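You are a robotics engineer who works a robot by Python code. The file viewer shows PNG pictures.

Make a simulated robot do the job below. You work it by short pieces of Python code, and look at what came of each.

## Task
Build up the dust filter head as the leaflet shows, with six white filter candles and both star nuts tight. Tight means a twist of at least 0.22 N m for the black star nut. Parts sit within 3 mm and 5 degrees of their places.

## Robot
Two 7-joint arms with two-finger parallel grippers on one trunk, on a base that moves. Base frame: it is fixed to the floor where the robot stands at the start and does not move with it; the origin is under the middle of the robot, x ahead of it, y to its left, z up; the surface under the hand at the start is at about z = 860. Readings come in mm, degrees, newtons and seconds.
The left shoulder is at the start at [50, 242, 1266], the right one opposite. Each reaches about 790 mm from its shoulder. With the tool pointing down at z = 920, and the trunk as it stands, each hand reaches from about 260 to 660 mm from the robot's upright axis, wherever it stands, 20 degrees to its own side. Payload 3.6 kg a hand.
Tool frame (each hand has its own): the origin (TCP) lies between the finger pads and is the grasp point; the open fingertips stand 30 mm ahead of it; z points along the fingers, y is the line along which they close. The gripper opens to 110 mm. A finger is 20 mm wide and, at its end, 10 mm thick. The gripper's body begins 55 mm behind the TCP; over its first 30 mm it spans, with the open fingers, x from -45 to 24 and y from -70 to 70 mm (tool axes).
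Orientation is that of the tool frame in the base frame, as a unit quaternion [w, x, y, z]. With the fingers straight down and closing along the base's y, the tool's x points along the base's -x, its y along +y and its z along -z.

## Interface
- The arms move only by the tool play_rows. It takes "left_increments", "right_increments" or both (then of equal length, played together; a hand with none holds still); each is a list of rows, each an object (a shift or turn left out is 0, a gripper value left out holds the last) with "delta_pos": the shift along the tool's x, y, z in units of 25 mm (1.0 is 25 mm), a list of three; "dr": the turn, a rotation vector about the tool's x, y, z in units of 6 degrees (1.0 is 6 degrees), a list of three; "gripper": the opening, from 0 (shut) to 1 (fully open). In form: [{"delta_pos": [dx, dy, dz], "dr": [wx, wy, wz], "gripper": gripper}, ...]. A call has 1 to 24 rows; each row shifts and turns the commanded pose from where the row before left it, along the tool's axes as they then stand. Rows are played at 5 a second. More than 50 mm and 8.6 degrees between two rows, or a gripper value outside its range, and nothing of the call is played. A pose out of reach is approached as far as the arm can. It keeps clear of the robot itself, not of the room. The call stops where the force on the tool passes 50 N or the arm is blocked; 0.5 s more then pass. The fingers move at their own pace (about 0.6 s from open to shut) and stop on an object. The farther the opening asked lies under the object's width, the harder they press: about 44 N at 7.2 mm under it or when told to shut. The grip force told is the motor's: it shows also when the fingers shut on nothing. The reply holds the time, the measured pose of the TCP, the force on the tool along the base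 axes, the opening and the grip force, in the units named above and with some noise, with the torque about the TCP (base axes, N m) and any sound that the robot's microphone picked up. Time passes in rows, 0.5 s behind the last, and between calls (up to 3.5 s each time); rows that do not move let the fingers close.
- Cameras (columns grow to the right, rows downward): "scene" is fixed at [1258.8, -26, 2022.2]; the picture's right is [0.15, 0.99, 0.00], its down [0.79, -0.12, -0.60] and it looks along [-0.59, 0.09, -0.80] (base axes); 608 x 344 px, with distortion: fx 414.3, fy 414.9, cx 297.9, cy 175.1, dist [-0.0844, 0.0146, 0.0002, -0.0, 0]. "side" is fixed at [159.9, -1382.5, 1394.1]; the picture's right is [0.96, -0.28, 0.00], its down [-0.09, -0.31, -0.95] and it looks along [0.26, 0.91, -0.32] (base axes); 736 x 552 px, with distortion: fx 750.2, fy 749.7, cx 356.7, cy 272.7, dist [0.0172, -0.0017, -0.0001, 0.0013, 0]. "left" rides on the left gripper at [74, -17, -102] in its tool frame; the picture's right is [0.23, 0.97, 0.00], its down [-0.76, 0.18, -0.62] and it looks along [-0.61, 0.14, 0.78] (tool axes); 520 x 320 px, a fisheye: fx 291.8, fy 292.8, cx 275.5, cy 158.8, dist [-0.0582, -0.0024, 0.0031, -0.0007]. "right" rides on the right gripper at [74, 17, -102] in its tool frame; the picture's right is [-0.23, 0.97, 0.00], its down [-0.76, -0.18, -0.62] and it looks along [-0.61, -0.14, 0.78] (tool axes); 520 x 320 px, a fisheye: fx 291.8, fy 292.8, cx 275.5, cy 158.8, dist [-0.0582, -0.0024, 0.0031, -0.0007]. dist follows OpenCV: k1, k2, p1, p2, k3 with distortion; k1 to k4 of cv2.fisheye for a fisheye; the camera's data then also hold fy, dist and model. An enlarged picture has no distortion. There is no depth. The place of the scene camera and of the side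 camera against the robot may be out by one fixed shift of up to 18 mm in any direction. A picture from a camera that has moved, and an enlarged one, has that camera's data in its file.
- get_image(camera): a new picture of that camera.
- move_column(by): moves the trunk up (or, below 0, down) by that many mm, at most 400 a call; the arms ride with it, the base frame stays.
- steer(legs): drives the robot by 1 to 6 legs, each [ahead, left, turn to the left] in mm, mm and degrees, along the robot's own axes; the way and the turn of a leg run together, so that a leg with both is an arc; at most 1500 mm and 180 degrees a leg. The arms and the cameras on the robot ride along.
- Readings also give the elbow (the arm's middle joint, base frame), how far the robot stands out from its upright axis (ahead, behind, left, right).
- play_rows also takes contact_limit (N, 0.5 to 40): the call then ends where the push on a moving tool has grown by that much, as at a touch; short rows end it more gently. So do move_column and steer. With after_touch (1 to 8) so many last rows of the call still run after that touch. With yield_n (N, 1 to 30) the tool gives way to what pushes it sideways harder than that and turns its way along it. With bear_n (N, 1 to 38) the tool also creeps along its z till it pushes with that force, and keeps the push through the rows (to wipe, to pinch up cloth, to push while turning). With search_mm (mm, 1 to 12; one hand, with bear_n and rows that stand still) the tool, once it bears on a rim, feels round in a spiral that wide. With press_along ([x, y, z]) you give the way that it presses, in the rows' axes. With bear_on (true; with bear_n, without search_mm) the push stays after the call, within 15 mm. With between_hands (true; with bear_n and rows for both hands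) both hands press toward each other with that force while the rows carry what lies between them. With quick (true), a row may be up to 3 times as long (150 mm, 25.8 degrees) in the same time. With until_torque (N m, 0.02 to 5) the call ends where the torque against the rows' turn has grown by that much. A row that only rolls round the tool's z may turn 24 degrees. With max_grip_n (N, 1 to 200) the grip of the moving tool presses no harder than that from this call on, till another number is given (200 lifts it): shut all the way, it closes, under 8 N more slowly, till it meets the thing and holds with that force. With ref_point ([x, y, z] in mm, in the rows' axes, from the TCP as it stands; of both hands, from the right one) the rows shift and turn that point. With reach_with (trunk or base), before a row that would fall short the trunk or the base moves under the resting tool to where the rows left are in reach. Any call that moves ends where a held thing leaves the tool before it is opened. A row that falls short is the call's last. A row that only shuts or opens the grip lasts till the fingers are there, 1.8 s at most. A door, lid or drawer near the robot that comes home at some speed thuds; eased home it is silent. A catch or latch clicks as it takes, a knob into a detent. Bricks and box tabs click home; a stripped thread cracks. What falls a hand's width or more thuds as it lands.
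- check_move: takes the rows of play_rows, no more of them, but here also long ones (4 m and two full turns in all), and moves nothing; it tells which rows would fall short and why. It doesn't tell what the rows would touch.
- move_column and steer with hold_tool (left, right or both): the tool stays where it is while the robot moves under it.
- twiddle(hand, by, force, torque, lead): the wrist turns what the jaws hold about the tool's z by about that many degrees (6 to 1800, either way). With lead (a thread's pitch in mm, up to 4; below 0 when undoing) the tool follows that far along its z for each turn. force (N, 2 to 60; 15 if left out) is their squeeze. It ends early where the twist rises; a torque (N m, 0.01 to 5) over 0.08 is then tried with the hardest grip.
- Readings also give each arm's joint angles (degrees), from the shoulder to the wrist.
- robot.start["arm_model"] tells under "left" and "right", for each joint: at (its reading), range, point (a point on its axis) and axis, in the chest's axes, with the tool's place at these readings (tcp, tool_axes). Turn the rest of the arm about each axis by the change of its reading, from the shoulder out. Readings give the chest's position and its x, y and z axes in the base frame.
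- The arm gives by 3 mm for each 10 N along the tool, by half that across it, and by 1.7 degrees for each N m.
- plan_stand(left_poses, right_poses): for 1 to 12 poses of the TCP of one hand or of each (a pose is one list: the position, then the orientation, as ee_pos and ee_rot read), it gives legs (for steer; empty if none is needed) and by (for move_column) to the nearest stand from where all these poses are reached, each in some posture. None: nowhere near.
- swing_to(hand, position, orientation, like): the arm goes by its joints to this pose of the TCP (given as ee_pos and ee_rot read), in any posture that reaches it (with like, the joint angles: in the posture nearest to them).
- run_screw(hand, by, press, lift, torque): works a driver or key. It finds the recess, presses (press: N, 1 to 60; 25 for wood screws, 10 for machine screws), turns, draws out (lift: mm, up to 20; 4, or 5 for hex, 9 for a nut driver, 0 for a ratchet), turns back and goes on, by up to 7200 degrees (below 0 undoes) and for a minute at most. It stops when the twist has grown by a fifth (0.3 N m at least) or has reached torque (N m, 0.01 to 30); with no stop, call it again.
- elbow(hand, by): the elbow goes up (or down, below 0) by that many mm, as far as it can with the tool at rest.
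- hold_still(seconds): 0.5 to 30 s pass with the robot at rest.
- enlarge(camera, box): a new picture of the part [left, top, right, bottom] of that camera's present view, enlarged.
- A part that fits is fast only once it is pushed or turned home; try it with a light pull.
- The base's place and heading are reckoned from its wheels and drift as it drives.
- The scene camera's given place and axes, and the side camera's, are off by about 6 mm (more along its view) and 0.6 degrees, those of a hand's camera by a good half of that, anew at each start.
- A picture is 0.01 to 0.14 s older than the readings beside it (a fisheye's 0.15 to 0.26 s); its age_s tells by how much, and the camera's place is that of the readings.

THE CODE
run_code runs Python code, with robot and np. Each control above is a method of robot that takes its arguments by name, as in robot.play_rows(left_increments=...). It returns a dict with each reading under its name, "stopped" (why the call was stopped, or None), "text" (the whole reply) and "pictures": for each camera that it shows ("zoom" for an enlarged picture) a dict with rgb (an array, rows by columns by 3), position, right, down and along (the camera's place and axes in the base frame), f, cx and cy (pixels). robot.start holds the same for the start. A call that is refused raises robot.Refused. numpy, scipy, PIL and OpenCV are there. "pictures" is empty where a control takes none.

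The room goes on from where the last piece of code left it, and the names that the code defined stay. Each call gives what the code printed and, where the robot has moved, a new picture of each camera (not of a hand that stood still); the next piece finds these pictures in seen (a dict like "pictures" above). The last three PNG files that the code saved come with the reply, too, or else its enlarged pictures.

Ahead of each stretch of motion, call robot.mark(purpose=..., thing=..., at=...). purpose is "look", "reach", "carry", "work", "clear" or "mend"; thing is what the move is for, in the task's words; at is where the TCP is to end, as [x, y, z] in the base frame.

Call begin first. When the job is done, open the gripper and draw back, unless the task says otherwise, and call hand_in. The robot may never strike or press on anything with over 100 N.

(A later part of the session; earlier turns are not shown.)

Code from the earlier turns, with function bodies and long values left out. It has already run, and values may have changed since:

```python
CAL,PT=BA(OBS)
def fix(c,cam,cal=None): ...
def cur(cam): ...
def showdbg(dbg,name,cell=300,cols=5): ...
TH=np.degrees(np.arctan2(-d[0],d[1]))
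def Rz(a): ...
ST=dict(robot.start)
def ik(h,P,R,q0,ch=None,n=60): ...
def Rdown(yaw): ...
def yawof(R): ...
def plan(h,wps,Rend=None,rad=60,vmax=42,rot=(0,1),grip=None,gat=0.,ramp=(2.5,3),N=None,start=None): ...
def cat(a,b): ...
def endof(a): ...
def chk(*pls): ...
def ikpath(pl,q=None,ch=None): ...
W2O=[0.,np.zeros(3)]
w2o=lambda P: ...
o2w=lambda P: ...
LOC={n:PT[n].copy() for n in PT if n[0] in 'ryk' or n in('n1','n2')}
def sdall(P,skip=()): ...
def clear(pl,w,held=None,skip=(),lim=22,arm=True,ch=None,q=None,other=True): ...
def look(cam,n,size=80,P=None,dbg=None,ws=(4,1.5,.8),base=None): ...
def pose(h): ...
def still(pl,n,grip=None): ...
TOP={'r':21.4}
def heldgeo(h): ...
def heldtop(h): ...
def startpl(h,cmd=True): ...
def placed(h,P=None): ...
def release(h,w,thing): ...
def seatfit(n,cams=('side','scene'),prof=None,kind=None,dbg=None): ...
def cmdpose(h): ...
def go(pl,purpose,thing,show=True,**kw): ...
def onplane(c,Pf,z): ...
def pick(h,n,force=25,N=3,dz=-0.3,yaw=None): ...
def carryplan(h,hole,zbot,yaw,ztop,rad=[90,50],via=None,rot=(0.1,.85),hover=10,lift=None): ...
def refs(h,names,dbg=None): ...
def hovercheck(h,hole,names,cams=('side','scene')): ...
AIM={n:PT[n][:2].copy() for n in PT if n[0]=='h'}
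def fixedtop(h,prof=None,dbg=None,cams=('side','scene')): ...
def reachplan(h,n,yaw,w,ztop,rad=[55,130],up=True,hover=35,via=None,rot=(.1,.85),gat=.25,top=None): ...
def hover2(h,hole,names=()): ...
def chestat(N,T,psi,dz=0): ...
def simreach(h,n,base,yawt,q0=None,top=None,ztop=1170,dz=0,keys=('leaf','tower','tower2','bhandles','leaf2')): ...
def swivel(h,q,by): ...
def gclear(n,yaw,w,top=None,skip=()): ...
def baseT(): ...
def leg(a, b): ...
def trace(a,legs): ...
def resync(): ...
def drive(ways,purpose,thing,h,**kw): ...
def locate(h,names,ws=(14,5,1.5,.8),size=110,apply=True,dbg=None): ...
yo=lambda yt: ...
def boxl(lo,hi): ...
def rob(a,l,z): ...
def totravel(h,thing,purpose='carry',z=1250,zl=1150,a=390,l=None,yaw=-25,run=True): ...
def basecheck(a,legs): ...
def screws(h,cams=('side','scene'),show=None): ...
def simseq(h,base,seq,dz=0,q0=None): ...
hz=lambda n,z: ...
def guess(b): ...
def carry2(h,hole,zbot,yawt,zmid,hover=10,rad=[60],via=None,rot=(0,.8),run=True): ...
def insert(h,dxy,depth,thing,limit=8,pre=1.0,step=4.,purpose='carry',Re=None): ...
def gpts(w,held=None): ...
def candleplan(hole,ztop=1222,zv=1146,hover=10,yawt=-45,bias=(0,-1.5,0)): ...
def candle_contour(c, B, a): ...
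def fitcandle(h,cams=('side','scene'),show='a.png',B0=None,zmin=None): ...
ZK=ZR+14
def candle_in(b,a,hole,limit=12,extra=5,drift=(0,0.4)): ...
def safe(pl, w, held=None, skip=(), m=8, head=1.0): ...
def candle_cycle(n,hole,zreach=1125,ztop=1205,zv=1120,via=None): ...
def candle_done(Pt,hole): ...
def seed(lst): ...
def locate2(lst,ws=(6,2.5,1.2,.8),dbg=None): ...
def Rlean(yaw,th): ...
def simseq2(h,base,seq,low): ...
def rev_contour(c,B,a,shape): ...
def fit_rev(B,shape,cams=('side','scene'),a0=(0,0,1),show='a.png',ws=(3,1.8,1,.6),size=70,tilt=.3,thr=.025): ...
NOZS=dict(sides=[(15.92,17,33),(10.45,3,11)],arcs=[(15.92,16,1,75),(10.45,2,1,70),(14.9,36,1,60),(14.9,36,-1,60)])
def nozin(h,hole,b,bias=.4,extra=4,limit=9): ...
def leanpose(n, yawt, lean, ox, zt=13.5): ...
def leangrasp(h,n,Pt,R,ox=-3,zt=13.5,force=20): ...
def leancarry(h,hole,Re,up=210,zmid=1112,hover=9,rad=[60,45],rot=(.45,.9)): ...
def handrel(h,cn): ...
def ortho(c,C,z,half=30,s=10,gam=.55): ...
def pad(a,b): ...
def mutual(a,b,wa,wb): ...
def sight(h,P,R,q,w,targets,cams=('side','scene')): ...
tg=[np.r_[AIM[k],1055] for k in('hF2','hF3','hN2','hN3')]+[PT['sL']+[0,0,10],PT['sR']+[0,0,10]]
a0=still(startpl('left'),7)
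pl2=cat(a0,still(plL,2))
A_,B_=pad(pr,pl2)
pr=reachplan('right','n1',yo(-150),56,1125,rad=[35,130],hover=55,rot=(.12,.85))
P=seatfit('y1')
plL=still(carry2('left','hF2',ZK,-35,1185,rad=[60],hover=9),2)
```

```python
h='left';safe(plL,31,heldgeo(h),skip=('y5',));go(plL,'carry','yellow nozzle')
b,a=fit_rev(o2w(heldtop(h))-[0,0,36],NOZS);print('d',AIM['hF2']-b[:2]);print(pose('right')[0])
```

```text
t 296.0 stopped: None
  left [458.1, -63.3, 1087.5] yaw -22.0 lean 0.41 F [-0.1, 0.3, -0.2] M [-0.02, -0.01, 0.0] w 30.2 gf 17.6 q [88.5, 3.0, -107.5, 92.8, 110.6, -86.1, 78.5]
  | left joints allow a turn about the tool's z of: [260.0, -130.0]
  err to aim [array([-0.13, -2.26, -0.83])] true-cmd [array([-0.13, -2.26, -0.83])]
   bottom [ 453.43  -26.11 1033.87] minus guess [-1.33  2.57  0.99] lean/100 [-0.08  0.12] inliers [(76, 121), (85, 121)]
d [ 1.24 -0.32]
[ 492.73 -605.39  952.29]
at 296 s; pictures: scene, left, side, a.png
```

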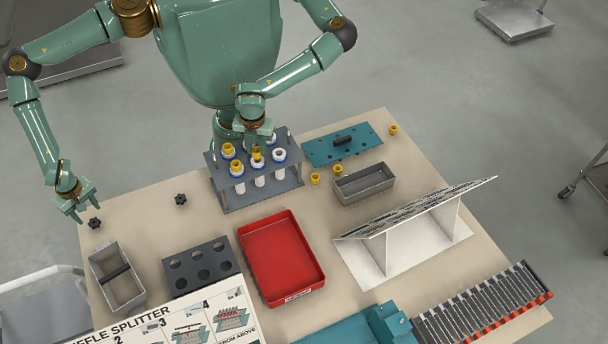

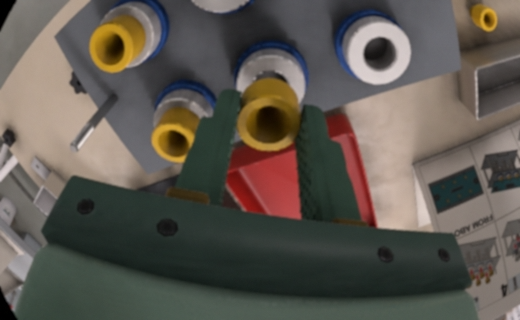

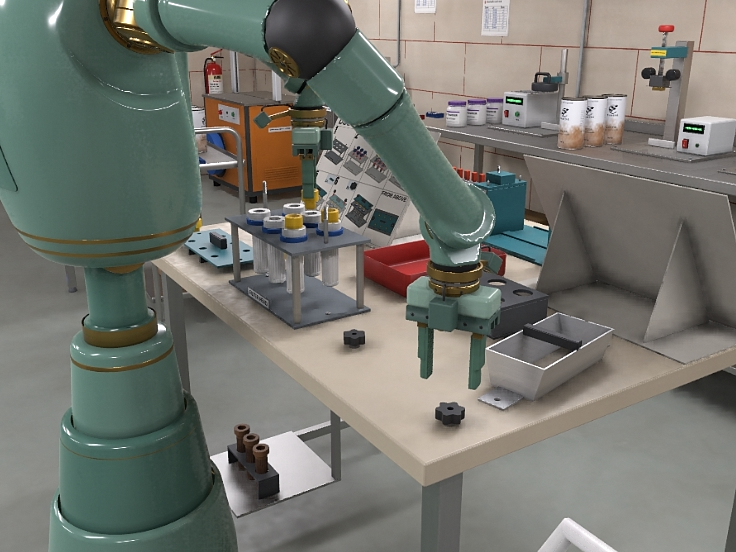

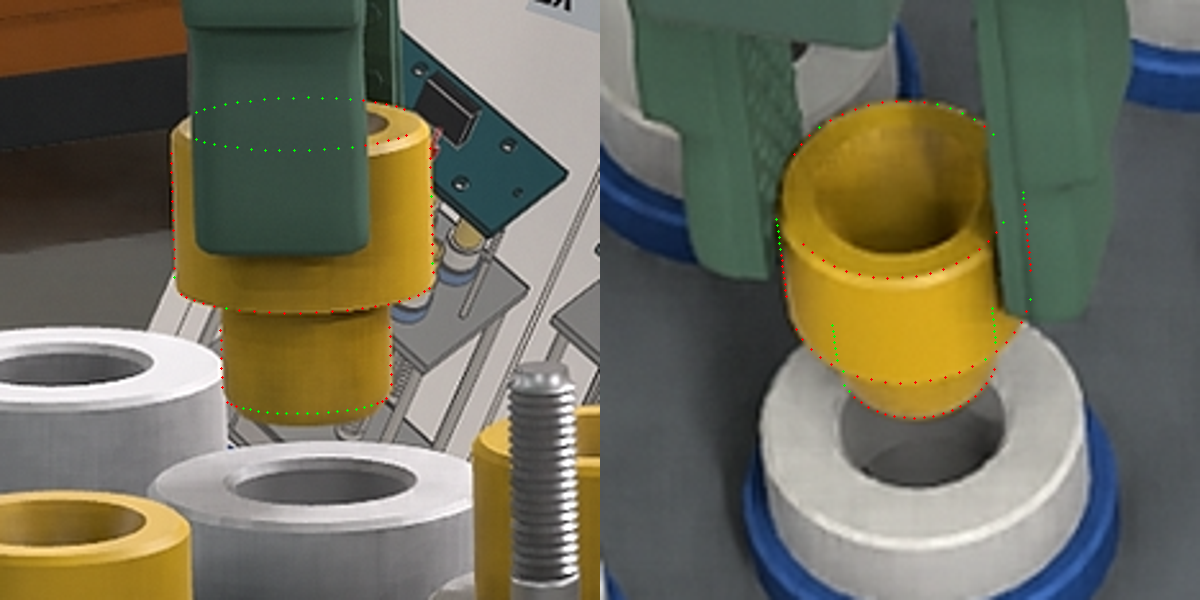

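```python
b2=nozin('left','hF2',b)
```

```text
shift [ 1.46 -0.02]
t 297.9 stopped: None
  left [459.7, -63.6, 1061.7] yaw -22.0 lean 0.26 F [0.6, 0.8, 6.9] M [-0.01, 0.12, -0.03] w 30.2 gf 16.9 q [85.3, 2.3, -108.7, 90.2, 107.5, -84.5, 77.0]
  | left joints allow a turn about the tool's z of: [250.0, -120.0]
  err to aim [array([0.15, 1.24, 4.16])] true-cmd [array([ 0.02, -1.03,  3.33])]
   bottom [ 454.44  -26.09 1008.76] minus guess [-0.23  0.34 -0.1 ] lean/100 [ 0.27 -0.12] inliers [(55, 121), (73, 121)]
top z 1044.7623322565178 off hole [-0.78 -0.59]
at 298 s; pictures: scene, left, side, a.png
```

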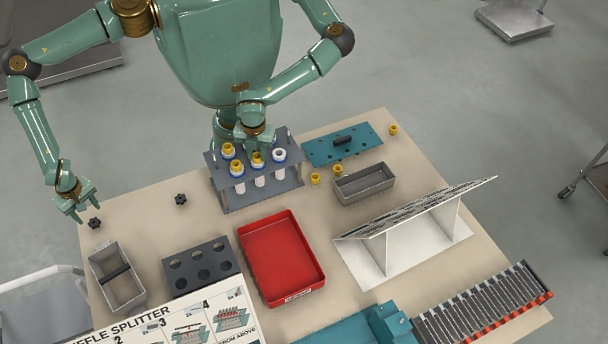

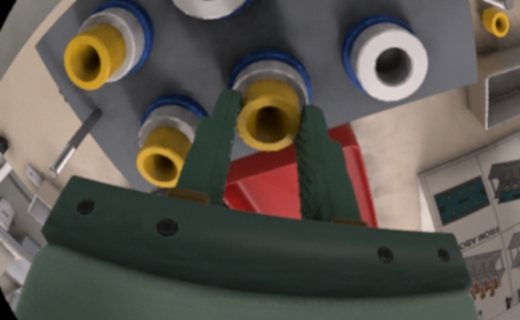

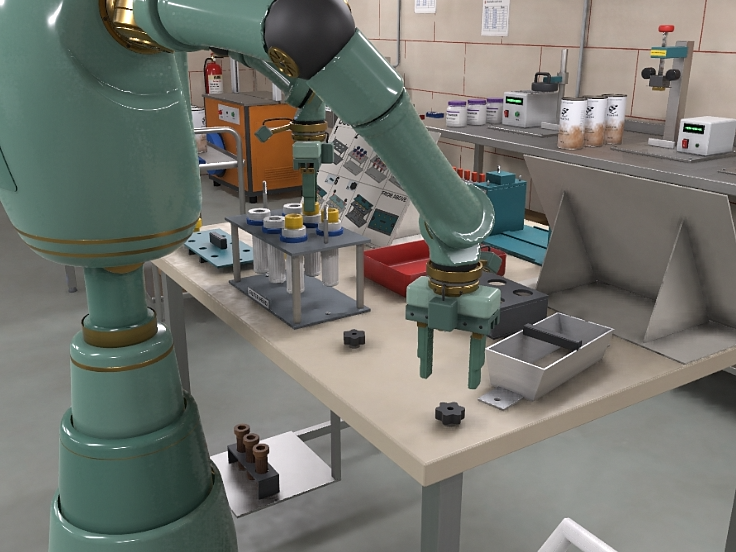

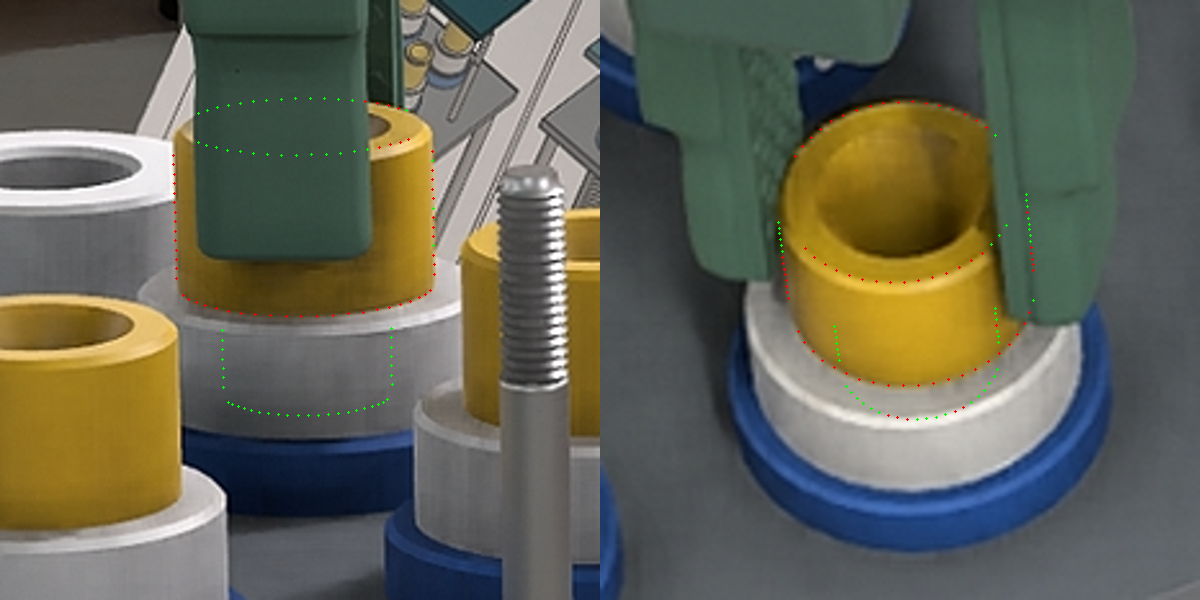

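```python
placed('left',b2+[0,0,36])
for yt in(-90,-105,-120,-135):
 for lean in (6,10,13):
    T,R=leanpose('y2',yt,lean,-2);res=[]
    for g,X in gpts(48).items():
        A=np.concatenate([X@R.T+T-R[:,2]*z for z in range(0,220,10)])
        for k,d in sdall(A,('y2','table')).items():
            if d.min()<25: res.append((round(float(d.min()),1),g,k))
    q,e,_=ik('left',T,R,ST['left_joint angles'],n=150)
    print(yt,lean,sorted(res),q.round(0),round(e,1))
```

```text
-90 6 [(0.9, 'body', 'frame'), (14.5, 'fing', 'plate'), (24.6, 'fing', 'tin')] [  66.   27. -107.   80.   90.  -63.  -15.] 0.0
-90 10 [(6.1, 'body', 'frame'), (15.0, 'fing', 'plate'), (23.0, 'fing', 'tin')] [  65.   29. -106.   80.   92.  -59.  -20.] 0.0
-90 13 [(10.1, 'body', 'frame'), (15.4, 'fing', 'plate'), (21.7, 'fing', 'tin')] [  64.   30. -105.   80.   93.  -57.  -24.] 0.0
-105 6 [(2.2, 'body', 'frame'), (15.3, 'fing', 'plate')] [  65.   26. -106.   78.   93.  -65.  -32.] 0.0
-105 10 [(7.1, 'body', 'frame'), (15.3, 'fing', 'plate')] [  64.   28. -104.   77.   96.  -63.  -38.] 0.0
-105 13 [(10.8, 'body', 'frame'), (15.3, 'fing', 'plate')] [  63.   29. -102.   76.   99.  -62.  -42.] 0.0
-120 6 [(0.7, 'body', 'frame'), (15.2, 'fing', 'plate')] [  64.   25. -104.   76.   95.  -68.  -48.] 0.0
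-120 10 [(5.2, 'body', 'frame'), (15.1, 'fing', 'plate'), (24.7, 'fing', 'frame')] [  63.   26. -102.   74.   99.  -67.  -54.] 0.0
-120 13 [(8.6, 'body', 'frame'), (15.2, 'fing', 'plate'), (24.0, 'fing', 'frame')] [  62.   27. -100.   73.  102.  -67.  -58.] 0.0
-135 6 [(-2.8, 'body', 'frame'), (15.3, 'fing', 'plate'), (19.1, 'fing', 'frame')] [  64.   24. -103.   75.   96.  -71.  -63.] 0.0
-135 10 [(0.9, 'body', 'frame'), (14.6, 'fing', 'plate'), (18.0, 'fing', 'frame')] [  62.   25. -100.   72.  101.  -72.  -68.] 0.0
-135 13 [(3.7, 'body', 'frame'), (14.2, 'fing', 'plate'), (17.3, 'fing', 'frame')] [ 61.  24. -98.  69. 105. -73. -72.] 0.0
at 298 s; pictures: none, as the robot has not moved
```

```python
h='left';T,R=leanpose('y2',-100,13,-3)
H=T-R[:,2]*35;U_=T-R[:,2]*225
def mk():
    p,R0=cmdpose(h);return still(plan(h,[[p[0],p[1],1130],U_,H],R,grip=48,gat=.3,rot=(.1,.7),start=(p,R0),rad=[35,60],ramp=(2.5,3.5)),1)
pl=mk();clear(pl,46,skip=('y5',));safe(pl,46,skip=('y5',),m=12);d=plan(h,[T],start=endof(pl));clear(d,48,skip=('y2','table'),other=False,q=ikpath(pl)[-1][0]);t=chk(cat(pl,d));assert 'every row' in t
release(h,46,'yellow nozzle');pl=mk()
go(pl,'reach','yellow nozzle')
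dbg=[];c,f=look(h,'y2',dbg=dbg);Pt=onplane(c,f[0],LOC['y2'][2]);print(Pt-w2o(LOC['y2']));showdbg(dbg,'a.png',400)
screws(h);P=seatfit('y5');print(P[:2]-PT['hF2'][:2])
```

```text
q end [ 60.  33. -92.  83.  95. -71. -32.] ikerr 0.0
  rows 18 clear: [(3.0, 'fing', 'kN2', 'row 0.0'), (15.7, 'fing', 'kN1', 'row 0.0'), (16.7, 'fing', 'r2', 'row 0.0'), (18.3, 'fing', 'y1', 'row 0.0'), (19.1, 'fing', 'y2', 'row 17.0'), (19.3, 'fing', 'kN3', 'row 0.0'), (20.4, 'body', 'frame', 'row 17.0'), (21.0, 'fing', 'r5', 'row 0.0'), (413, 'hand', 'other hand', '')]
  q end [ 57.  30. -92.  77.  93. -67. -36.] ikerr 0.0
  rows 1 clear: [(11.4, 'body', 'frame', 'row 1.0'), (14.6, 'fing', 'plate', 'row 1.0')]
t 302.6 stopped: None
  left [464.1, 135.3, 946.6] yaw -87.3 lean 13.08 F [-0.3, -0.4, 0.8] M [0.02, 0.02, -0.01] w 48.0 gf 0.1 q [59.9, 33.5, -91.3, 83.8, 95.7, -71.9, -32.2]
  | left joints allow a turn about the tool's z of: [140.0, -200.0]
  err to aim [array([-1.11, -1.43,  0.4 ])] true-cmd [array([-1.11, -1.43,  0.4 ])]
left y2 across [-0.77  1.42 -1.28] on z [-0.95  2.45] (-0.46, 0.07, 83)
[-0.95  2.45  0.  ]
   side 4 screws; offset [0.71 0.17 1.29] score 0.30
   scene 6 screws; offset [-3.47  4.17  3.61] score 0.16
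   true - derived (world) [-0.88  3.22  2.54]
   side [ 0.49 -0.14 -0.12] (-0.33, 0.13, 86)
   scene [ 0.41 -0.23 -0.34] (-0.41, 0.08, 84)
y5 at [ 454.95  -26.31 1044.63] off [ 0.51 -0.22 -0.13] [0.1, 0.1]
[-0.27 -0.81]
at 303 s; pictures: scene, left, side, a.png
```

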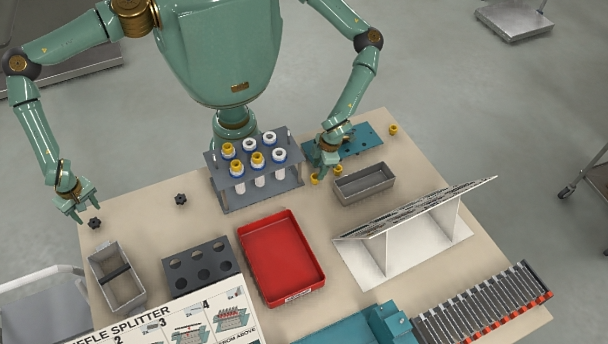

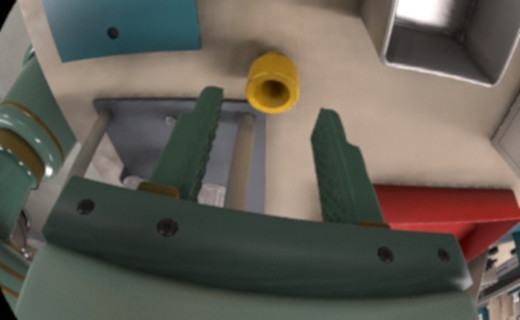

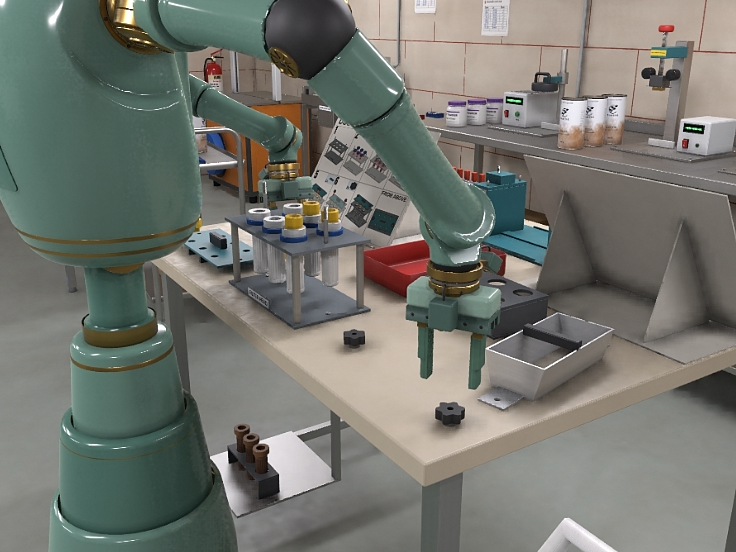

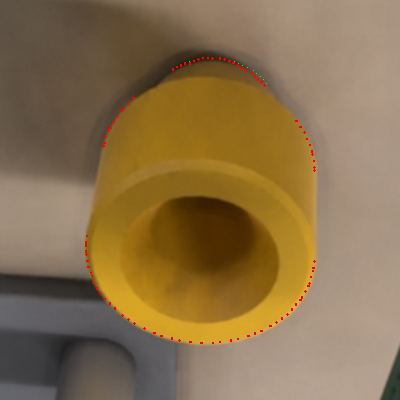

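```python
leangrasp('left','y2',f[0],R)
Rg=pose('left')[1];pl=leancarry('left','hF3',Rg,up=225,zmid=1128)
d=plan('left',[pl['P'][-1]-[0,0,26]],start=endof(pl));clear(d,46,skip=('y2','kN3'),other=False,q=ikpath(pl)[-1][0])
```

```text
q end [ 56.  30. -91.  77.  93. -67. -36.] ikerr 0.0
  rows 3 clear: [(13.0, 'body', 'frame', 'row 3.0'), (13.8, 'fing', 'plate', 'row 2.3')]
t 305.4 stopped: None
  left [464.6, 131.7, 911.2] yaw -87.1 lean 13.24 F [0.6, -0.3, 0.5] M [0.0, -0.03, 0.0] w 29.9 gf 17.0 q [56.0, 30.5, -91.0, 77.7, 92.5, -67.5, -36.2]
  | left joints allow a turn about the tool's z of: [130.0, -210.0]
  err to aim [array([ 0.64, -0.45,  0.92])] true-cmd [array([-0.47, -1.88,  1.32])]
held guess ('y2', array([-2.26, -0.66, 14.3 ]))
hand cam [ 0.47 -1.61  1.77] (-0.27, 0.08, 78)
held ('y2', array([-5.72, -0.02, 15.12]))
  q end [ 75.  27. -94. 106. 103. -85.   1.] ikerr 0.0
  rows 15 clear: [(6.2, 'held', 'kN3', 'row 13.0'), (14.5, 'body', 'frame', 'row 0.0'), (20.2, 'held', 'r6', 'row 13.0'), (520, 'hand', 'other hand', '')]
every row is in reach
[[ 479.   37.  909.]
 [ 479.   40.  919.]
 [ 480.   45.  943.]
 [ 482.   54.  981.]
 [ 483.   63. 1019.]
 [ 485.   72. 1057.]
 [ 485.   77. 1096.]
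 [ 476.   55. 1124.]
 [ 463.   18. 1128.]
 [ 451.  -19. 1128.]
 [ 439.  -51. 1123.]
 [ 434.  -67. 1106.]
 [ 433.  -70. 1090.]
 [ 433.  -70. 1083.]
 [ 433.  -70. 1083.]
 [ 433.  -70. 1083.]]
  q end [ 72.  26. -94. 103.  99. -83.  -1.] ikerr 0.0
  rows 1 clear: [(14.9, 'fing', 'r6', 'row 1.0'), (16.1, 'fing', 'sL', 'row 1.0')]
at 305 s; pictures: scene, left, side, a.png
```

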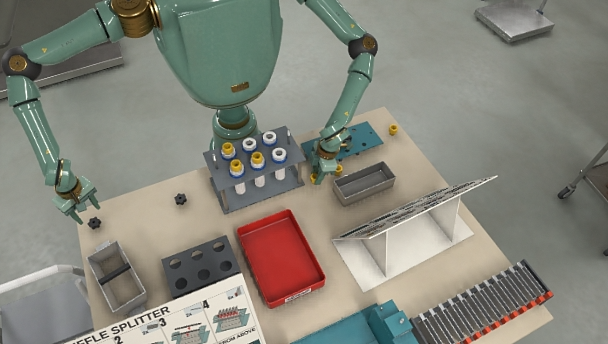

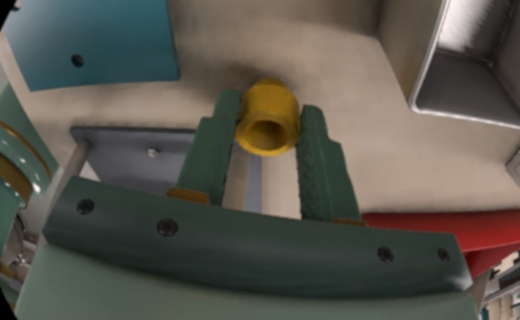

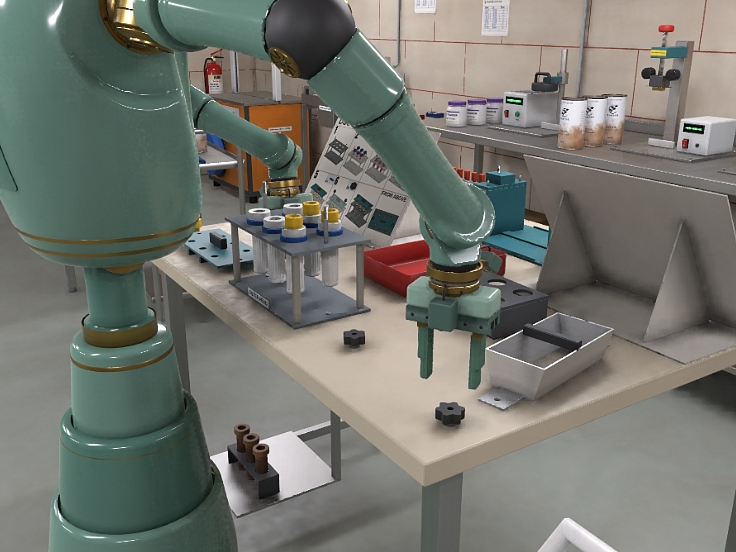

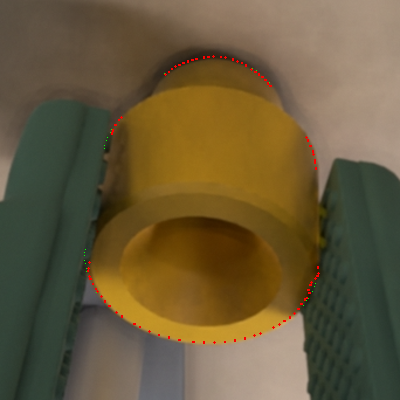

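```python
go(pl,'carry','yellow nozzle')
b,a=fit_rev(o2w(heldtop(h))-[0,0,36],NOZS);print('d',AIM['hF3']-b[:2])
```

```text
t 308.5 stopped: None
  left [444.4, 16.2, 1085.9] yaw -87.0 lean 13.00 F [0.3, -0.5, -0.6] M [-0.03, -0.01, 0.0] w 29.9 gf 17.1 q [76.3, 26.4, -94.0, 106.0, 103.2, -84.8, 1.9]
  | left joints allow a turn about the tool's z of: [180.0, -200.0]
  err to aim [array([-0.47, -2.05,  0.78])] true-cmd [array([-0.47, -2.05,  0.78])]
   bottom [ 436.13   43.52 1037.01] minus guess [0.22 2.57 2.57] lean/100 [-0.15 -0.35] inliers [(97, 121), (54, 121)]
d [ 0.11 -0.56]
at 309 s; pictures: scene, left, side, a.png
```

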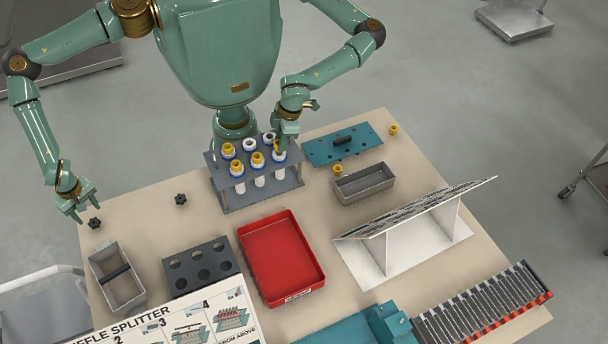

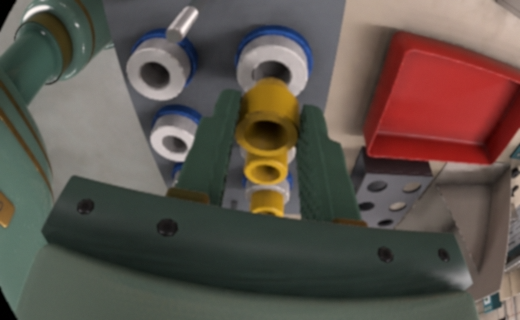

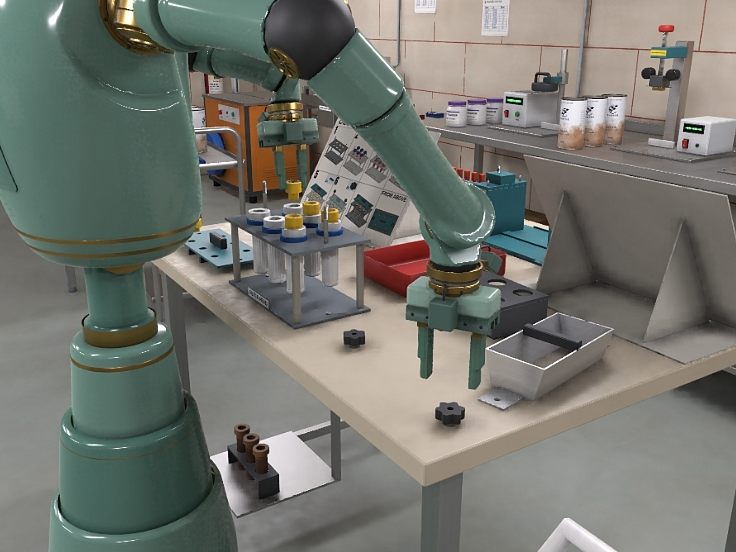

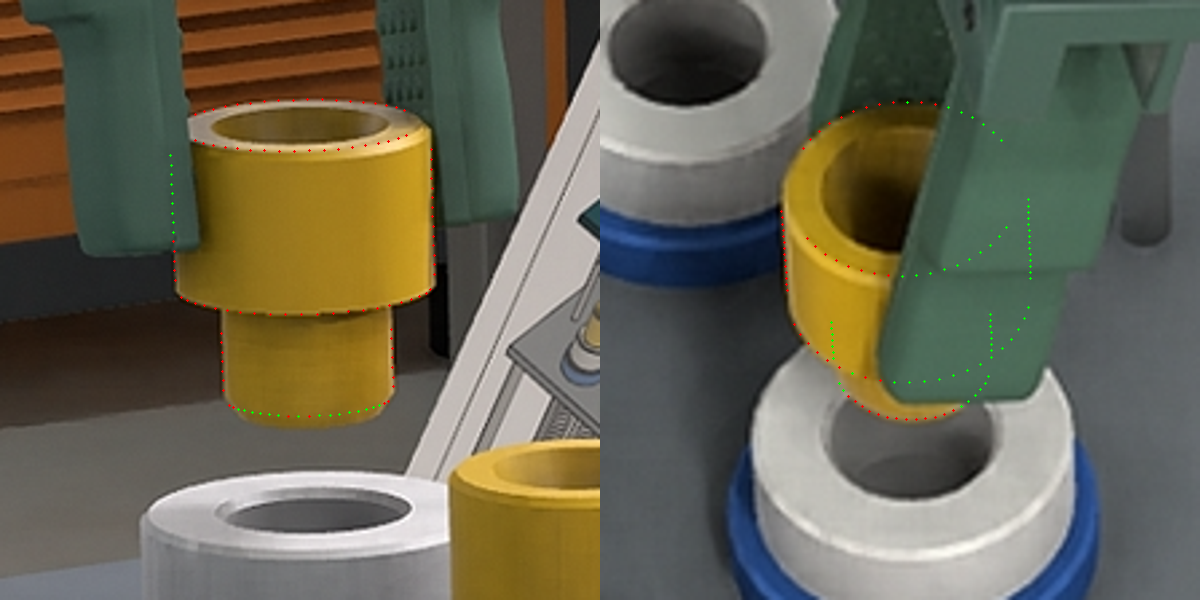

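```python
b2=nozin('left','hF3',b,bias=.6)
```

```text
shift [-0.18 -1.45]
t 311.1 stopped: stopped in row 9 (left hand): the force on the tool changed by as much as was asked; the commanded pose now lies on the row's line, as far along as the tool got
  left [444.9, 14.0, 1058.6] yaw -86.8 lean 13.08 F [0.5, 1.1, 0.9] M [0.0, 0.0, 0.01] w 29.9 gf 17.0 q [72.8, 25.3, -94.8, 103.3, 99.2, -82.5, 0.0]
  | left joints allow a turn about the tool's z of: [170.0, -170.0] / stopped in row 9 (left hand): the force on the tool changed by as much as was asked; the commanded pose now lies on the row's line, as far along as the tool got
  err to aim [array([ 1.41, -1.8 ,  4.66])] true-cmd [array([0., 0., 0.])]
   bottom [ 436.87   40.67 1008.75] minus guess [ 0.63 -2.3   0.96] lean/100 [ 0.02 -0.06] inliers [(80, 121), (40, 121)]
top z 1044.7503912811403 off hole [ 0.97 -0.8 ]
at 311 s; pictures: scene, left, side, a.png
```

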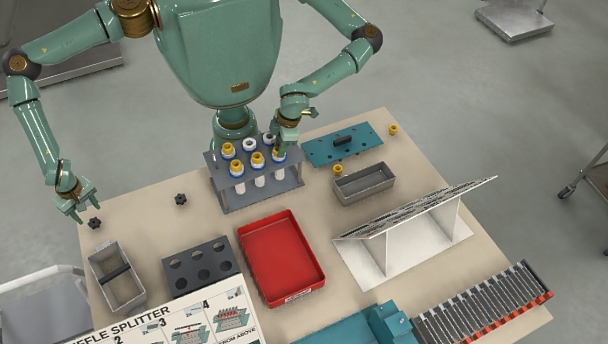

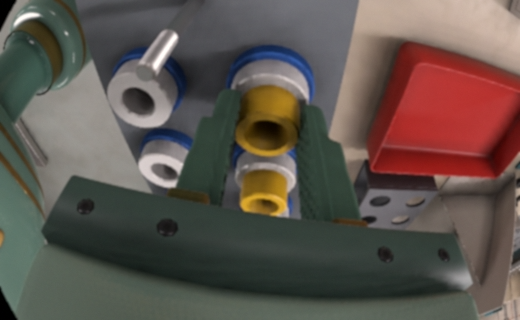

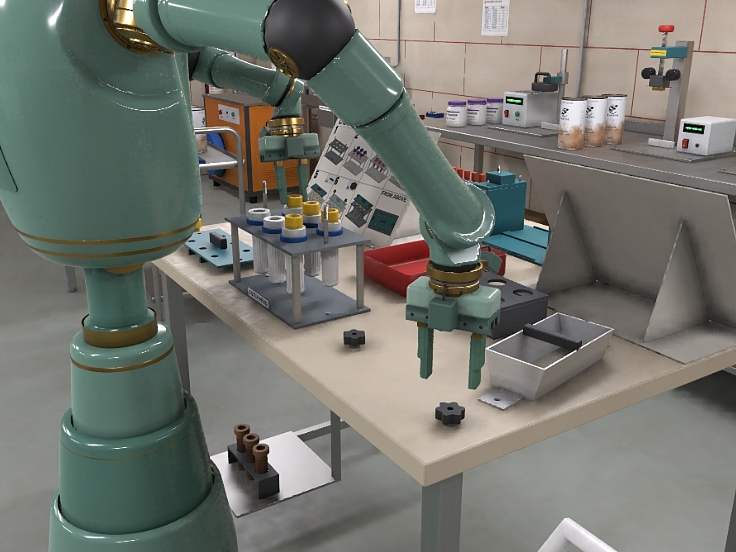

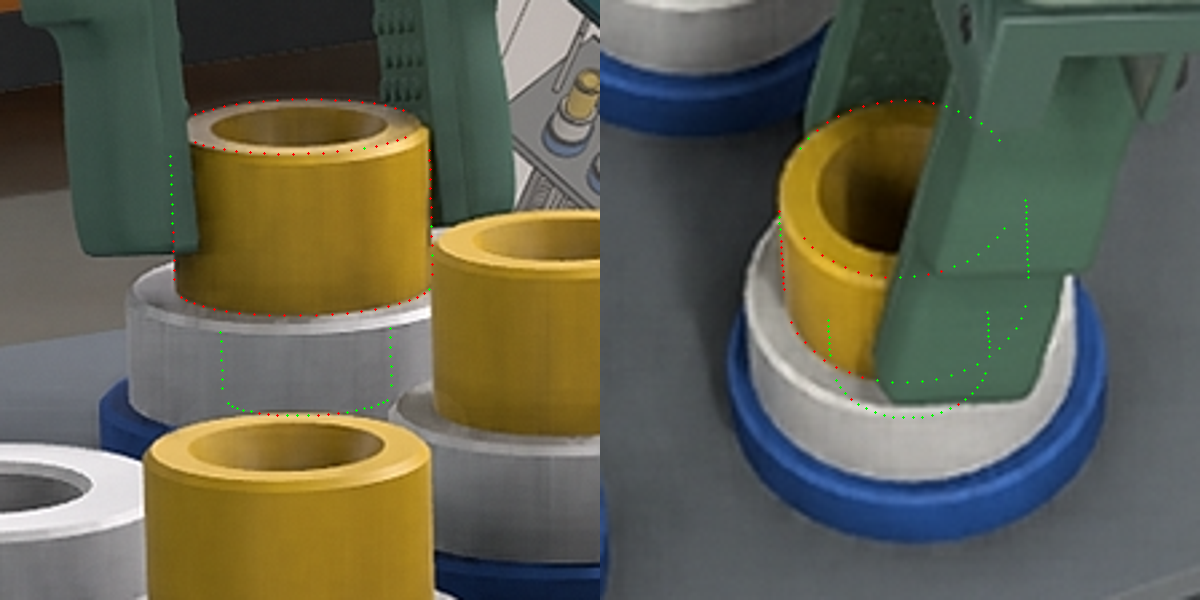

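```python
placed('left',b2+[0,0,36])
for yt in(-20,-35,-50,-65,-90): print(yt,gclear('y3',yt+TH,48))
for yt in(-20,-35,-50,-65,-90): print(yt,gclear('y4',yt+TH,48))
pl=reachplan('left','y3',yo(-45),48,1130,rad=[35,80],rot=(.12,.8))
```

```text
-20 [(24.0, 'fing', 'plate'), (25.0, 'fing', 'tin')]
-35 [(17.0, 'fing', 'tin'), (17.3, 'fing', 'plate')]
-50 [(11.3, 'fing', 'tin'), (12.5, 'fing', 'plate')]
-65 [(8.1, 'fing', 'tin'), (10.0, 'fing', 'plate')]
-90 [(9.0, 'fing', 'tin'), (11.0, 'fing', 'plate')]
-20 [(33.6, 'fing', 'plate')]
-35 []
-50 []
-65 []
-90 []
  q end [  67.   39. -103.   88.   90.  -74.   30.] ikerr 0.0
  rows 14 clear: [(2.5, 'fing', 'kN3', 'row 0.0'), (8.0, 'fing', 'y2', 'row 0.0'), (14.0, 'fing', 'r6', 'row 0.0'), (17.9, 'fing', 'tin', 'row 13.0'), (20.2, 'fing', 'y3', 'row 13.0'), (20.6, 'fing', 'sL', 'row 0.0'), (21.0, 'fing', 'kF3', 'row 0.0'), (513, 'hand', 'other hand', '')]
  q end [  63.   36. -103.   82.   88.  -70.   27.] ikerr 0.0
  rows 1 clear: [(12.9, 'fing', 'tin', 'row 1.0'), (13.9, 'fing', 'plate', 'row 1.0')]
every row is in reach
at 311 s; pictures: scene, side
```

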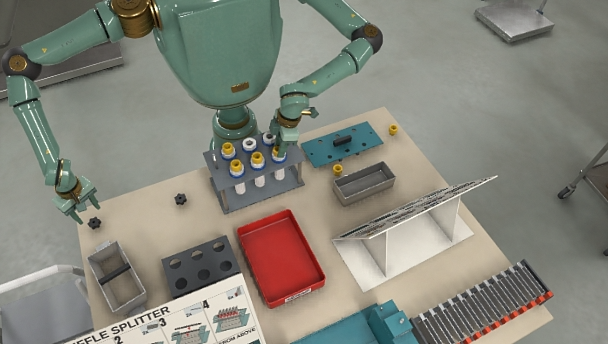

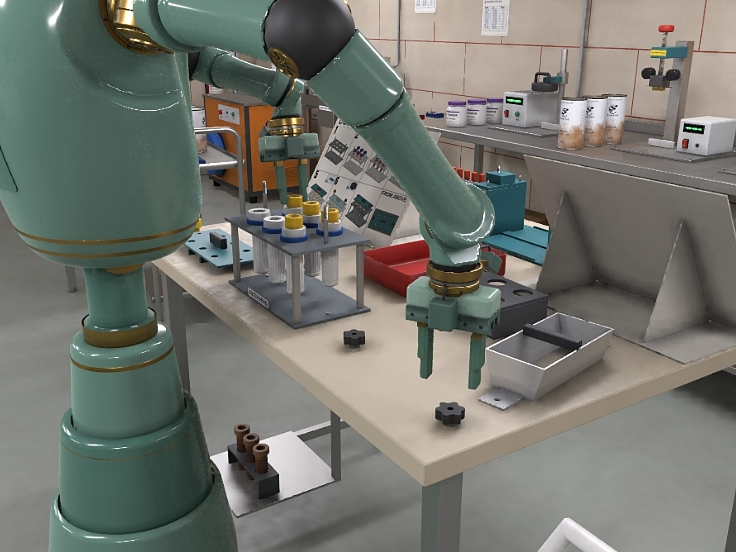

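```python
h='left';release(h,46,'yellow nozzle')
pl=reachplan(h,'y3',yo(-28),48,1130,rad=[35,80],rot=(.12,.8));safe(pl,46,skip=('y2',),m=12)
go(pl,'reach','yellow nozzle')
P=seatfit('y2');print(P[:2]-PT['hF3'][:2])
def pick2(h,n,force=20,zt=13.5):
    dbg=[];c,f=look(h,n,dbg=dbg);assert np.linalg.norm(f[0]-w2o(LOC[n]))<6 and f[3]>35
    leangrasp(h,n,f[0],Rdown(yawof(pose(h)[1])),ox=1.5,zt=zt,force=force)
pick2(h,'y3')
```

```text
q end [  69.   38. -104.   88.   91.  -73.   47.] ikerr 0.0
  rows 17 clear: [(2.5, 'fing', 'kN3', 'row 0.0'), (8.0, 'fing', 'y2', 'row 0.0'), (14.0, 'fing', 'r6', 'row 0.0'), (20.2, 'fing', 'y3', 'row 16.0'), (20.7, 'fing', 'sL', 'row 0.0'), (21.0, 'fing', 'kF3', 'row 0.0'), (513, 'hand', 'other hand', '')]
  q end [  65.   36. -104.   82.   88.  -69.   44.] ikerr 0.0
  rows 1 clear: [(20.2, 'fing', 'plate', 'row 1.0'), (20.5, 'fing', 'tin', 'row 1.0')]
every row is in reach
t 315.2 stopped: None
  left [444.0, 208.4, 946.1] yaw -14.9 lean 0.23 F [0.8, 0.1, 0.0] M [0.01, 0.01, 0.03] w 47.9 gf 0.2 q [67.9, 38.8, -103.6, 88.4, 90.7, -73.1, 46.6]
  | left joints allow a turn about the tool's z of: [210.0, -120.0]
  err to aim [array([-0.54,  0.53, -1.99])] true-cmd [array([-0.54,  0.53, -1.99])]
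   side [0.03 0.07 0.33] (0.06, 0.09, 66)
   scene [ 0.1  -0.1  -0.09] (-0.41, 0.07, 80)
y2 at [ 437.02   40.61 1044.98] off [ 0.15 -0.06  0.23] [0.2, 0.2]
[ 1.12 -0.86]
left y3 across [-2.23 -0.91 -1.1 ] on z [-2.77 -0.85] (-0.31, 0.1, 84)
  q end [  64.   36. -104.   82.   88.  -69.   44.] ikerr 0.0
  rows 3 clear: [(19.2, 'fing', 'plate', 'row 3.0'), (21.4, 'fing', 'tin', 'row 1.7')]
t 318.1 stopped: None
  left [443.8, 207.2, 912.4] yaw -14.8 lean 0.47 F [-0.7, 0.5, 1.8] M [0.01, 0.04, -0.04] w 30.8 gf 21.4 q [64.0, 35.8, -103.5, 82.3, 87.8, -69.6, 44.0]
  | left joints allow a turn about the tool's z of: [210.0, -130.0]
  err to aim [array([ 0.09,  0.82, -0.18])] true-cmd [array([-0.45,  1.35, -2.18])]
held guess ('y3', array([ 1.34, -0.92, 13.31]))
hand cam [1.15 0.47 0.71] (-0.14, 0.1, 75)
held ('y3', array([-0.1 , -0.08, 13.32]))
at 318 s; pictures: scene, left, side, a.png
```

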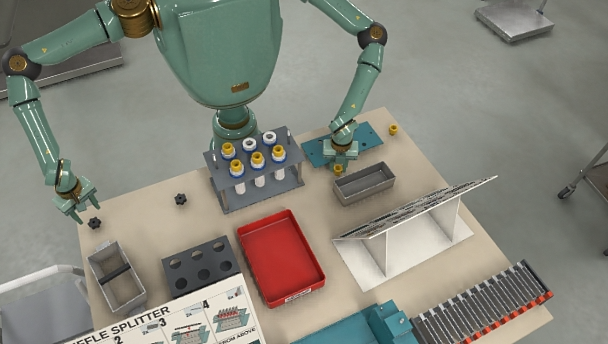

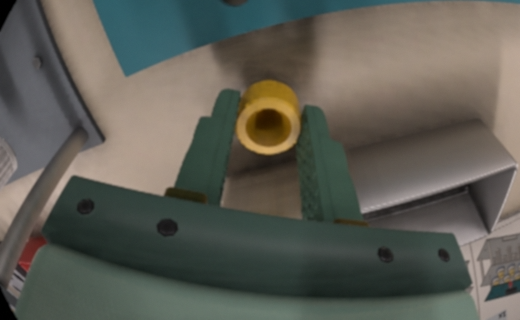

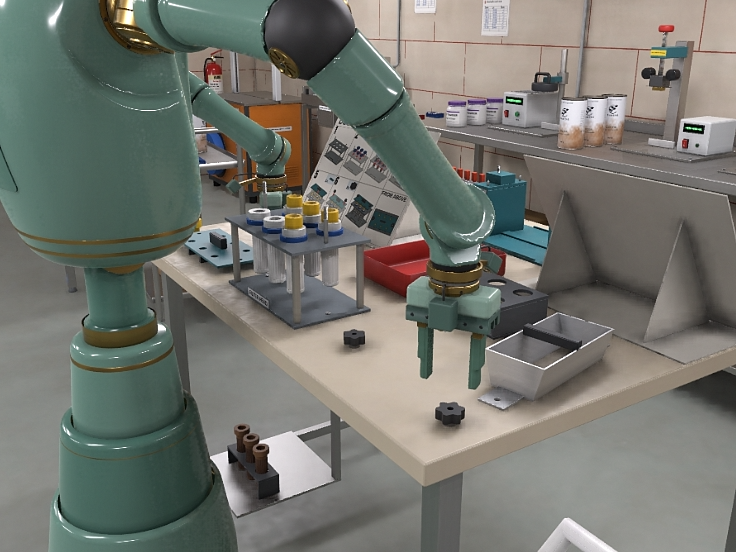

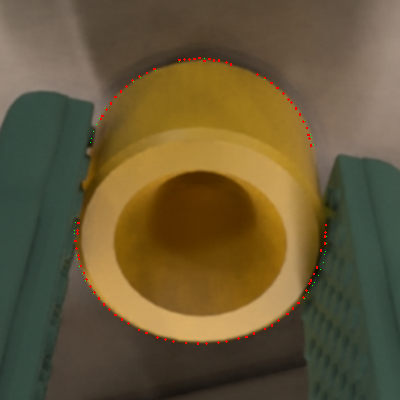

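```python
pl=leancarry(h,'hN2',Rdown(yo(-45)),up=232,zmid=1140,rad=[90,50],rot=(.3,.85));safe(pl,31,heldgeo(h),skip=('y3','table','kF2'),m=14)
d=plan('left',[pl['P'][-1]-[0,0,26]],start=endof(pl));clear(d,46,skip=('y3','kF2'),other=False,q=ikpath(pl)[-1][0])
go(pl,'carry','yellow nozzle')
b,a=fit_rev(o2w(heldtop(h))-[0,0,36],NOZS);print('d',AIM['hN2']-b[:2])
```

```text
q end [  85.    4. -106.  108.  106.  -92.   85.] ikerr 0.0
  rows 18 clear: [(9.0, 'held', 'kF2', 'row 16.0'), (424, 'hand', 'other hand', '')]
every row is in reach
[[ 475.  113.  912.]
 [ 475.  113.  923.]
 [ 475.  113.  949.]
 [ 475.  112.  989.]
 [ 475.  112. 1029.]
 [ 475.  111. 1069.]
 [ 470.  100. 1107.]
 [ 458.   74. 1134.]
 [ 441.   39. 1143.]
 [ 425.    2. 1142.]
 [ 408.  -34. 1142.]
 [ 391.  -70. 1141.]
 [ 374. -107. 1141.]
 [ 360. -136. 1129.]
 [ 355. -148. 1107.]
 [ 354. -149. 1090.]
 [ 354. -149. 1083.]
 [ 354. -149. 1083.]
 [ 354. -149. 1083.]]
  q end [  81.    4. -107.  105.  102.  -90.   84.] ikerr 0.0
  rows 1 clear: [(16.3, 'fing', 'r3', 'row 1.0'), (20.3, 'fing', 'kF3', 'row 1.0')]
t 321.8 stopped: None
  left [387.1, -73.0, 1083.8] yaw -31.9 lean 0.41 F [0.4, 1.0, -0.2] M [-0.04, 0.02, 0.01] w 30.8 gf 21.1 q [86.4, 4.8, -106.9, 107.9, 106.0, -89.1, 83.8]
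  | left joints allow a turn about the tool's z of: [280.0, -90.0]
  err to aim [array([ 0.9 ,  2.72, -0.77])] true-cmd [array([ 0.9 ,  2.72, -0.77])]
   bottom [ 381.59  -41.17 1033.79] minus guess [-0.62  1.63  0.85] lean/100 [0.33 1.14] inliers [(72, 121), (80, 121)]
d [-0.09 -4.3 ]
at 322 s; pictures: scene, left, side, a.png
```

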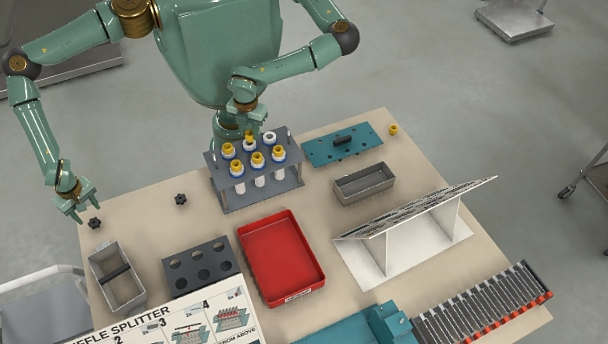

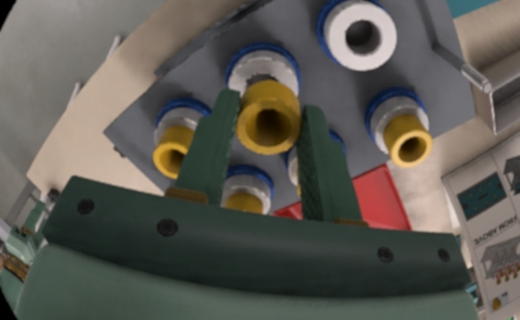

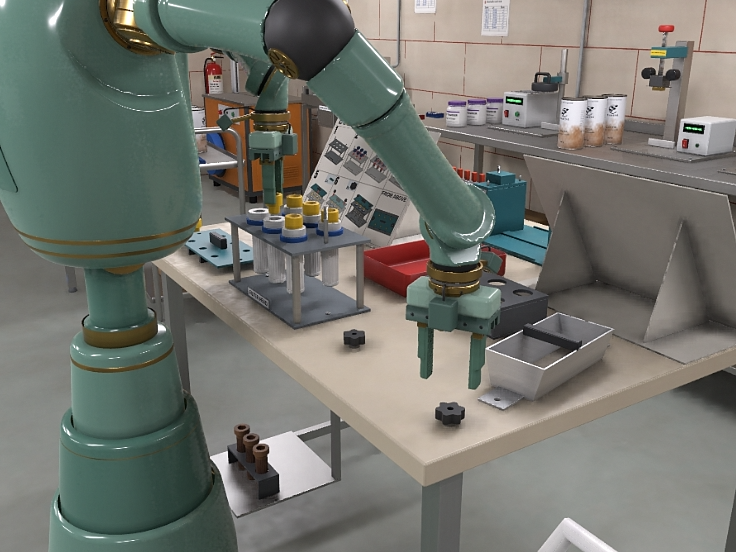

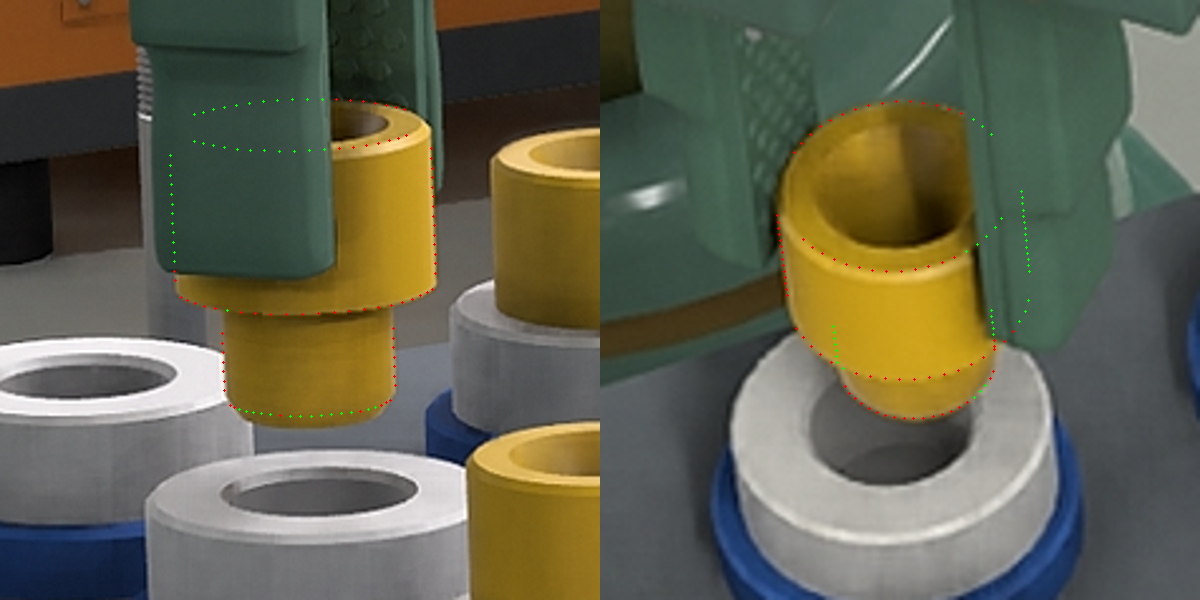

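```python
d=Rz(W2O[0])@np.r_[AIM['hN2']-b[:2],0];p,R=pose(h)
go(still(plan(h,[p+d+[0,0,-5.5]],N=2),1),'carry','yellow nozzle')
b,a=fit_rev(np.r_[AIM['hN2'],b[2]-5.5],NOZS);dd=AIM['hN2']-b[:2];print('d',dd)
if np.linalg.norm(dd)<2:
    d=Rz(W2O[0])@np.r_[dd+.5*(PT['hN2'][:2]-AIM['hN2']),0]
    insert(h,d[:2],b[2]+16-ZK+4,'yellow nozzle',pre=1.5,step=4,limit=9)
    b2,a2=fit_rev(np.r_[AIM['hN2'],o2w(heldtop(h))[2]-35],NOZS);print('top z',b2[2]+36,'off hole',b2[:2]-PT['hN2'][:2])
```

```text
t 322.5 stopped: None
  left [384.5, -77.5, 1078.5] yaw -31.9 lean 0.41 F [-0.3, 0.6, -0.8] M [0.0, -0.02, 0.01] w 30.8 gf 21.4 q [85.7, 4.1, -107.3, 107.2, 105.3, -88.8, 84.1]
  | left joints allow a turn about the tool's z of: [260.0, -90.0]
  err to aim [array([0.6 , 0.88, 0.79])] true-cmd [array([1.51, 3.6 , 0.02])]
   bottom [ 380.67  -45.2  1028.21] minus guess [-0.82  0.27 -0.08] lean/100 [0.51 1.17] inliers [(80, 121), (81, 121)]
d [ 0.82 -0.27]
t 324.6 stopped: stopped in row 7 (left hand): the force on the tool changed by as much as was asked; the commanded pose now lies on the row's line, as far along as the tool got
  left [387.0, -80.2, 1060.0] yaw -32.0 lean 0.41 F [-0.1, 0.7, 1.1] M [0.01, -0.03, -0.01] w 30.8 gf 21.4 q [83.2, 3.3, -108.6, 105.0, 102.5, -87.7, 83.0]
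  | left joints allow a turn about the tool's z of: [260.0, -90.0] / stopped in row 7 (left hand): the force on the tool changed by as much as was asked; the commanded pose now lies on the row's line, as far along as the tool got
  err to aim [array([-0.2 , -0.47,  4.79])] true-cmd [array([0., 0., 0.])]
   bottom [ 382.33  -46.97 1008.89] minus guess [ 0.83 -1.49 -1.61] lean/100 [0.49 0.48] inliers [(51, 121), (69, 121)]
top z 1044.889683936156 off hole [ 0.01 -0.36]
at 325 s; pictures: scene, left, side, a.png
```

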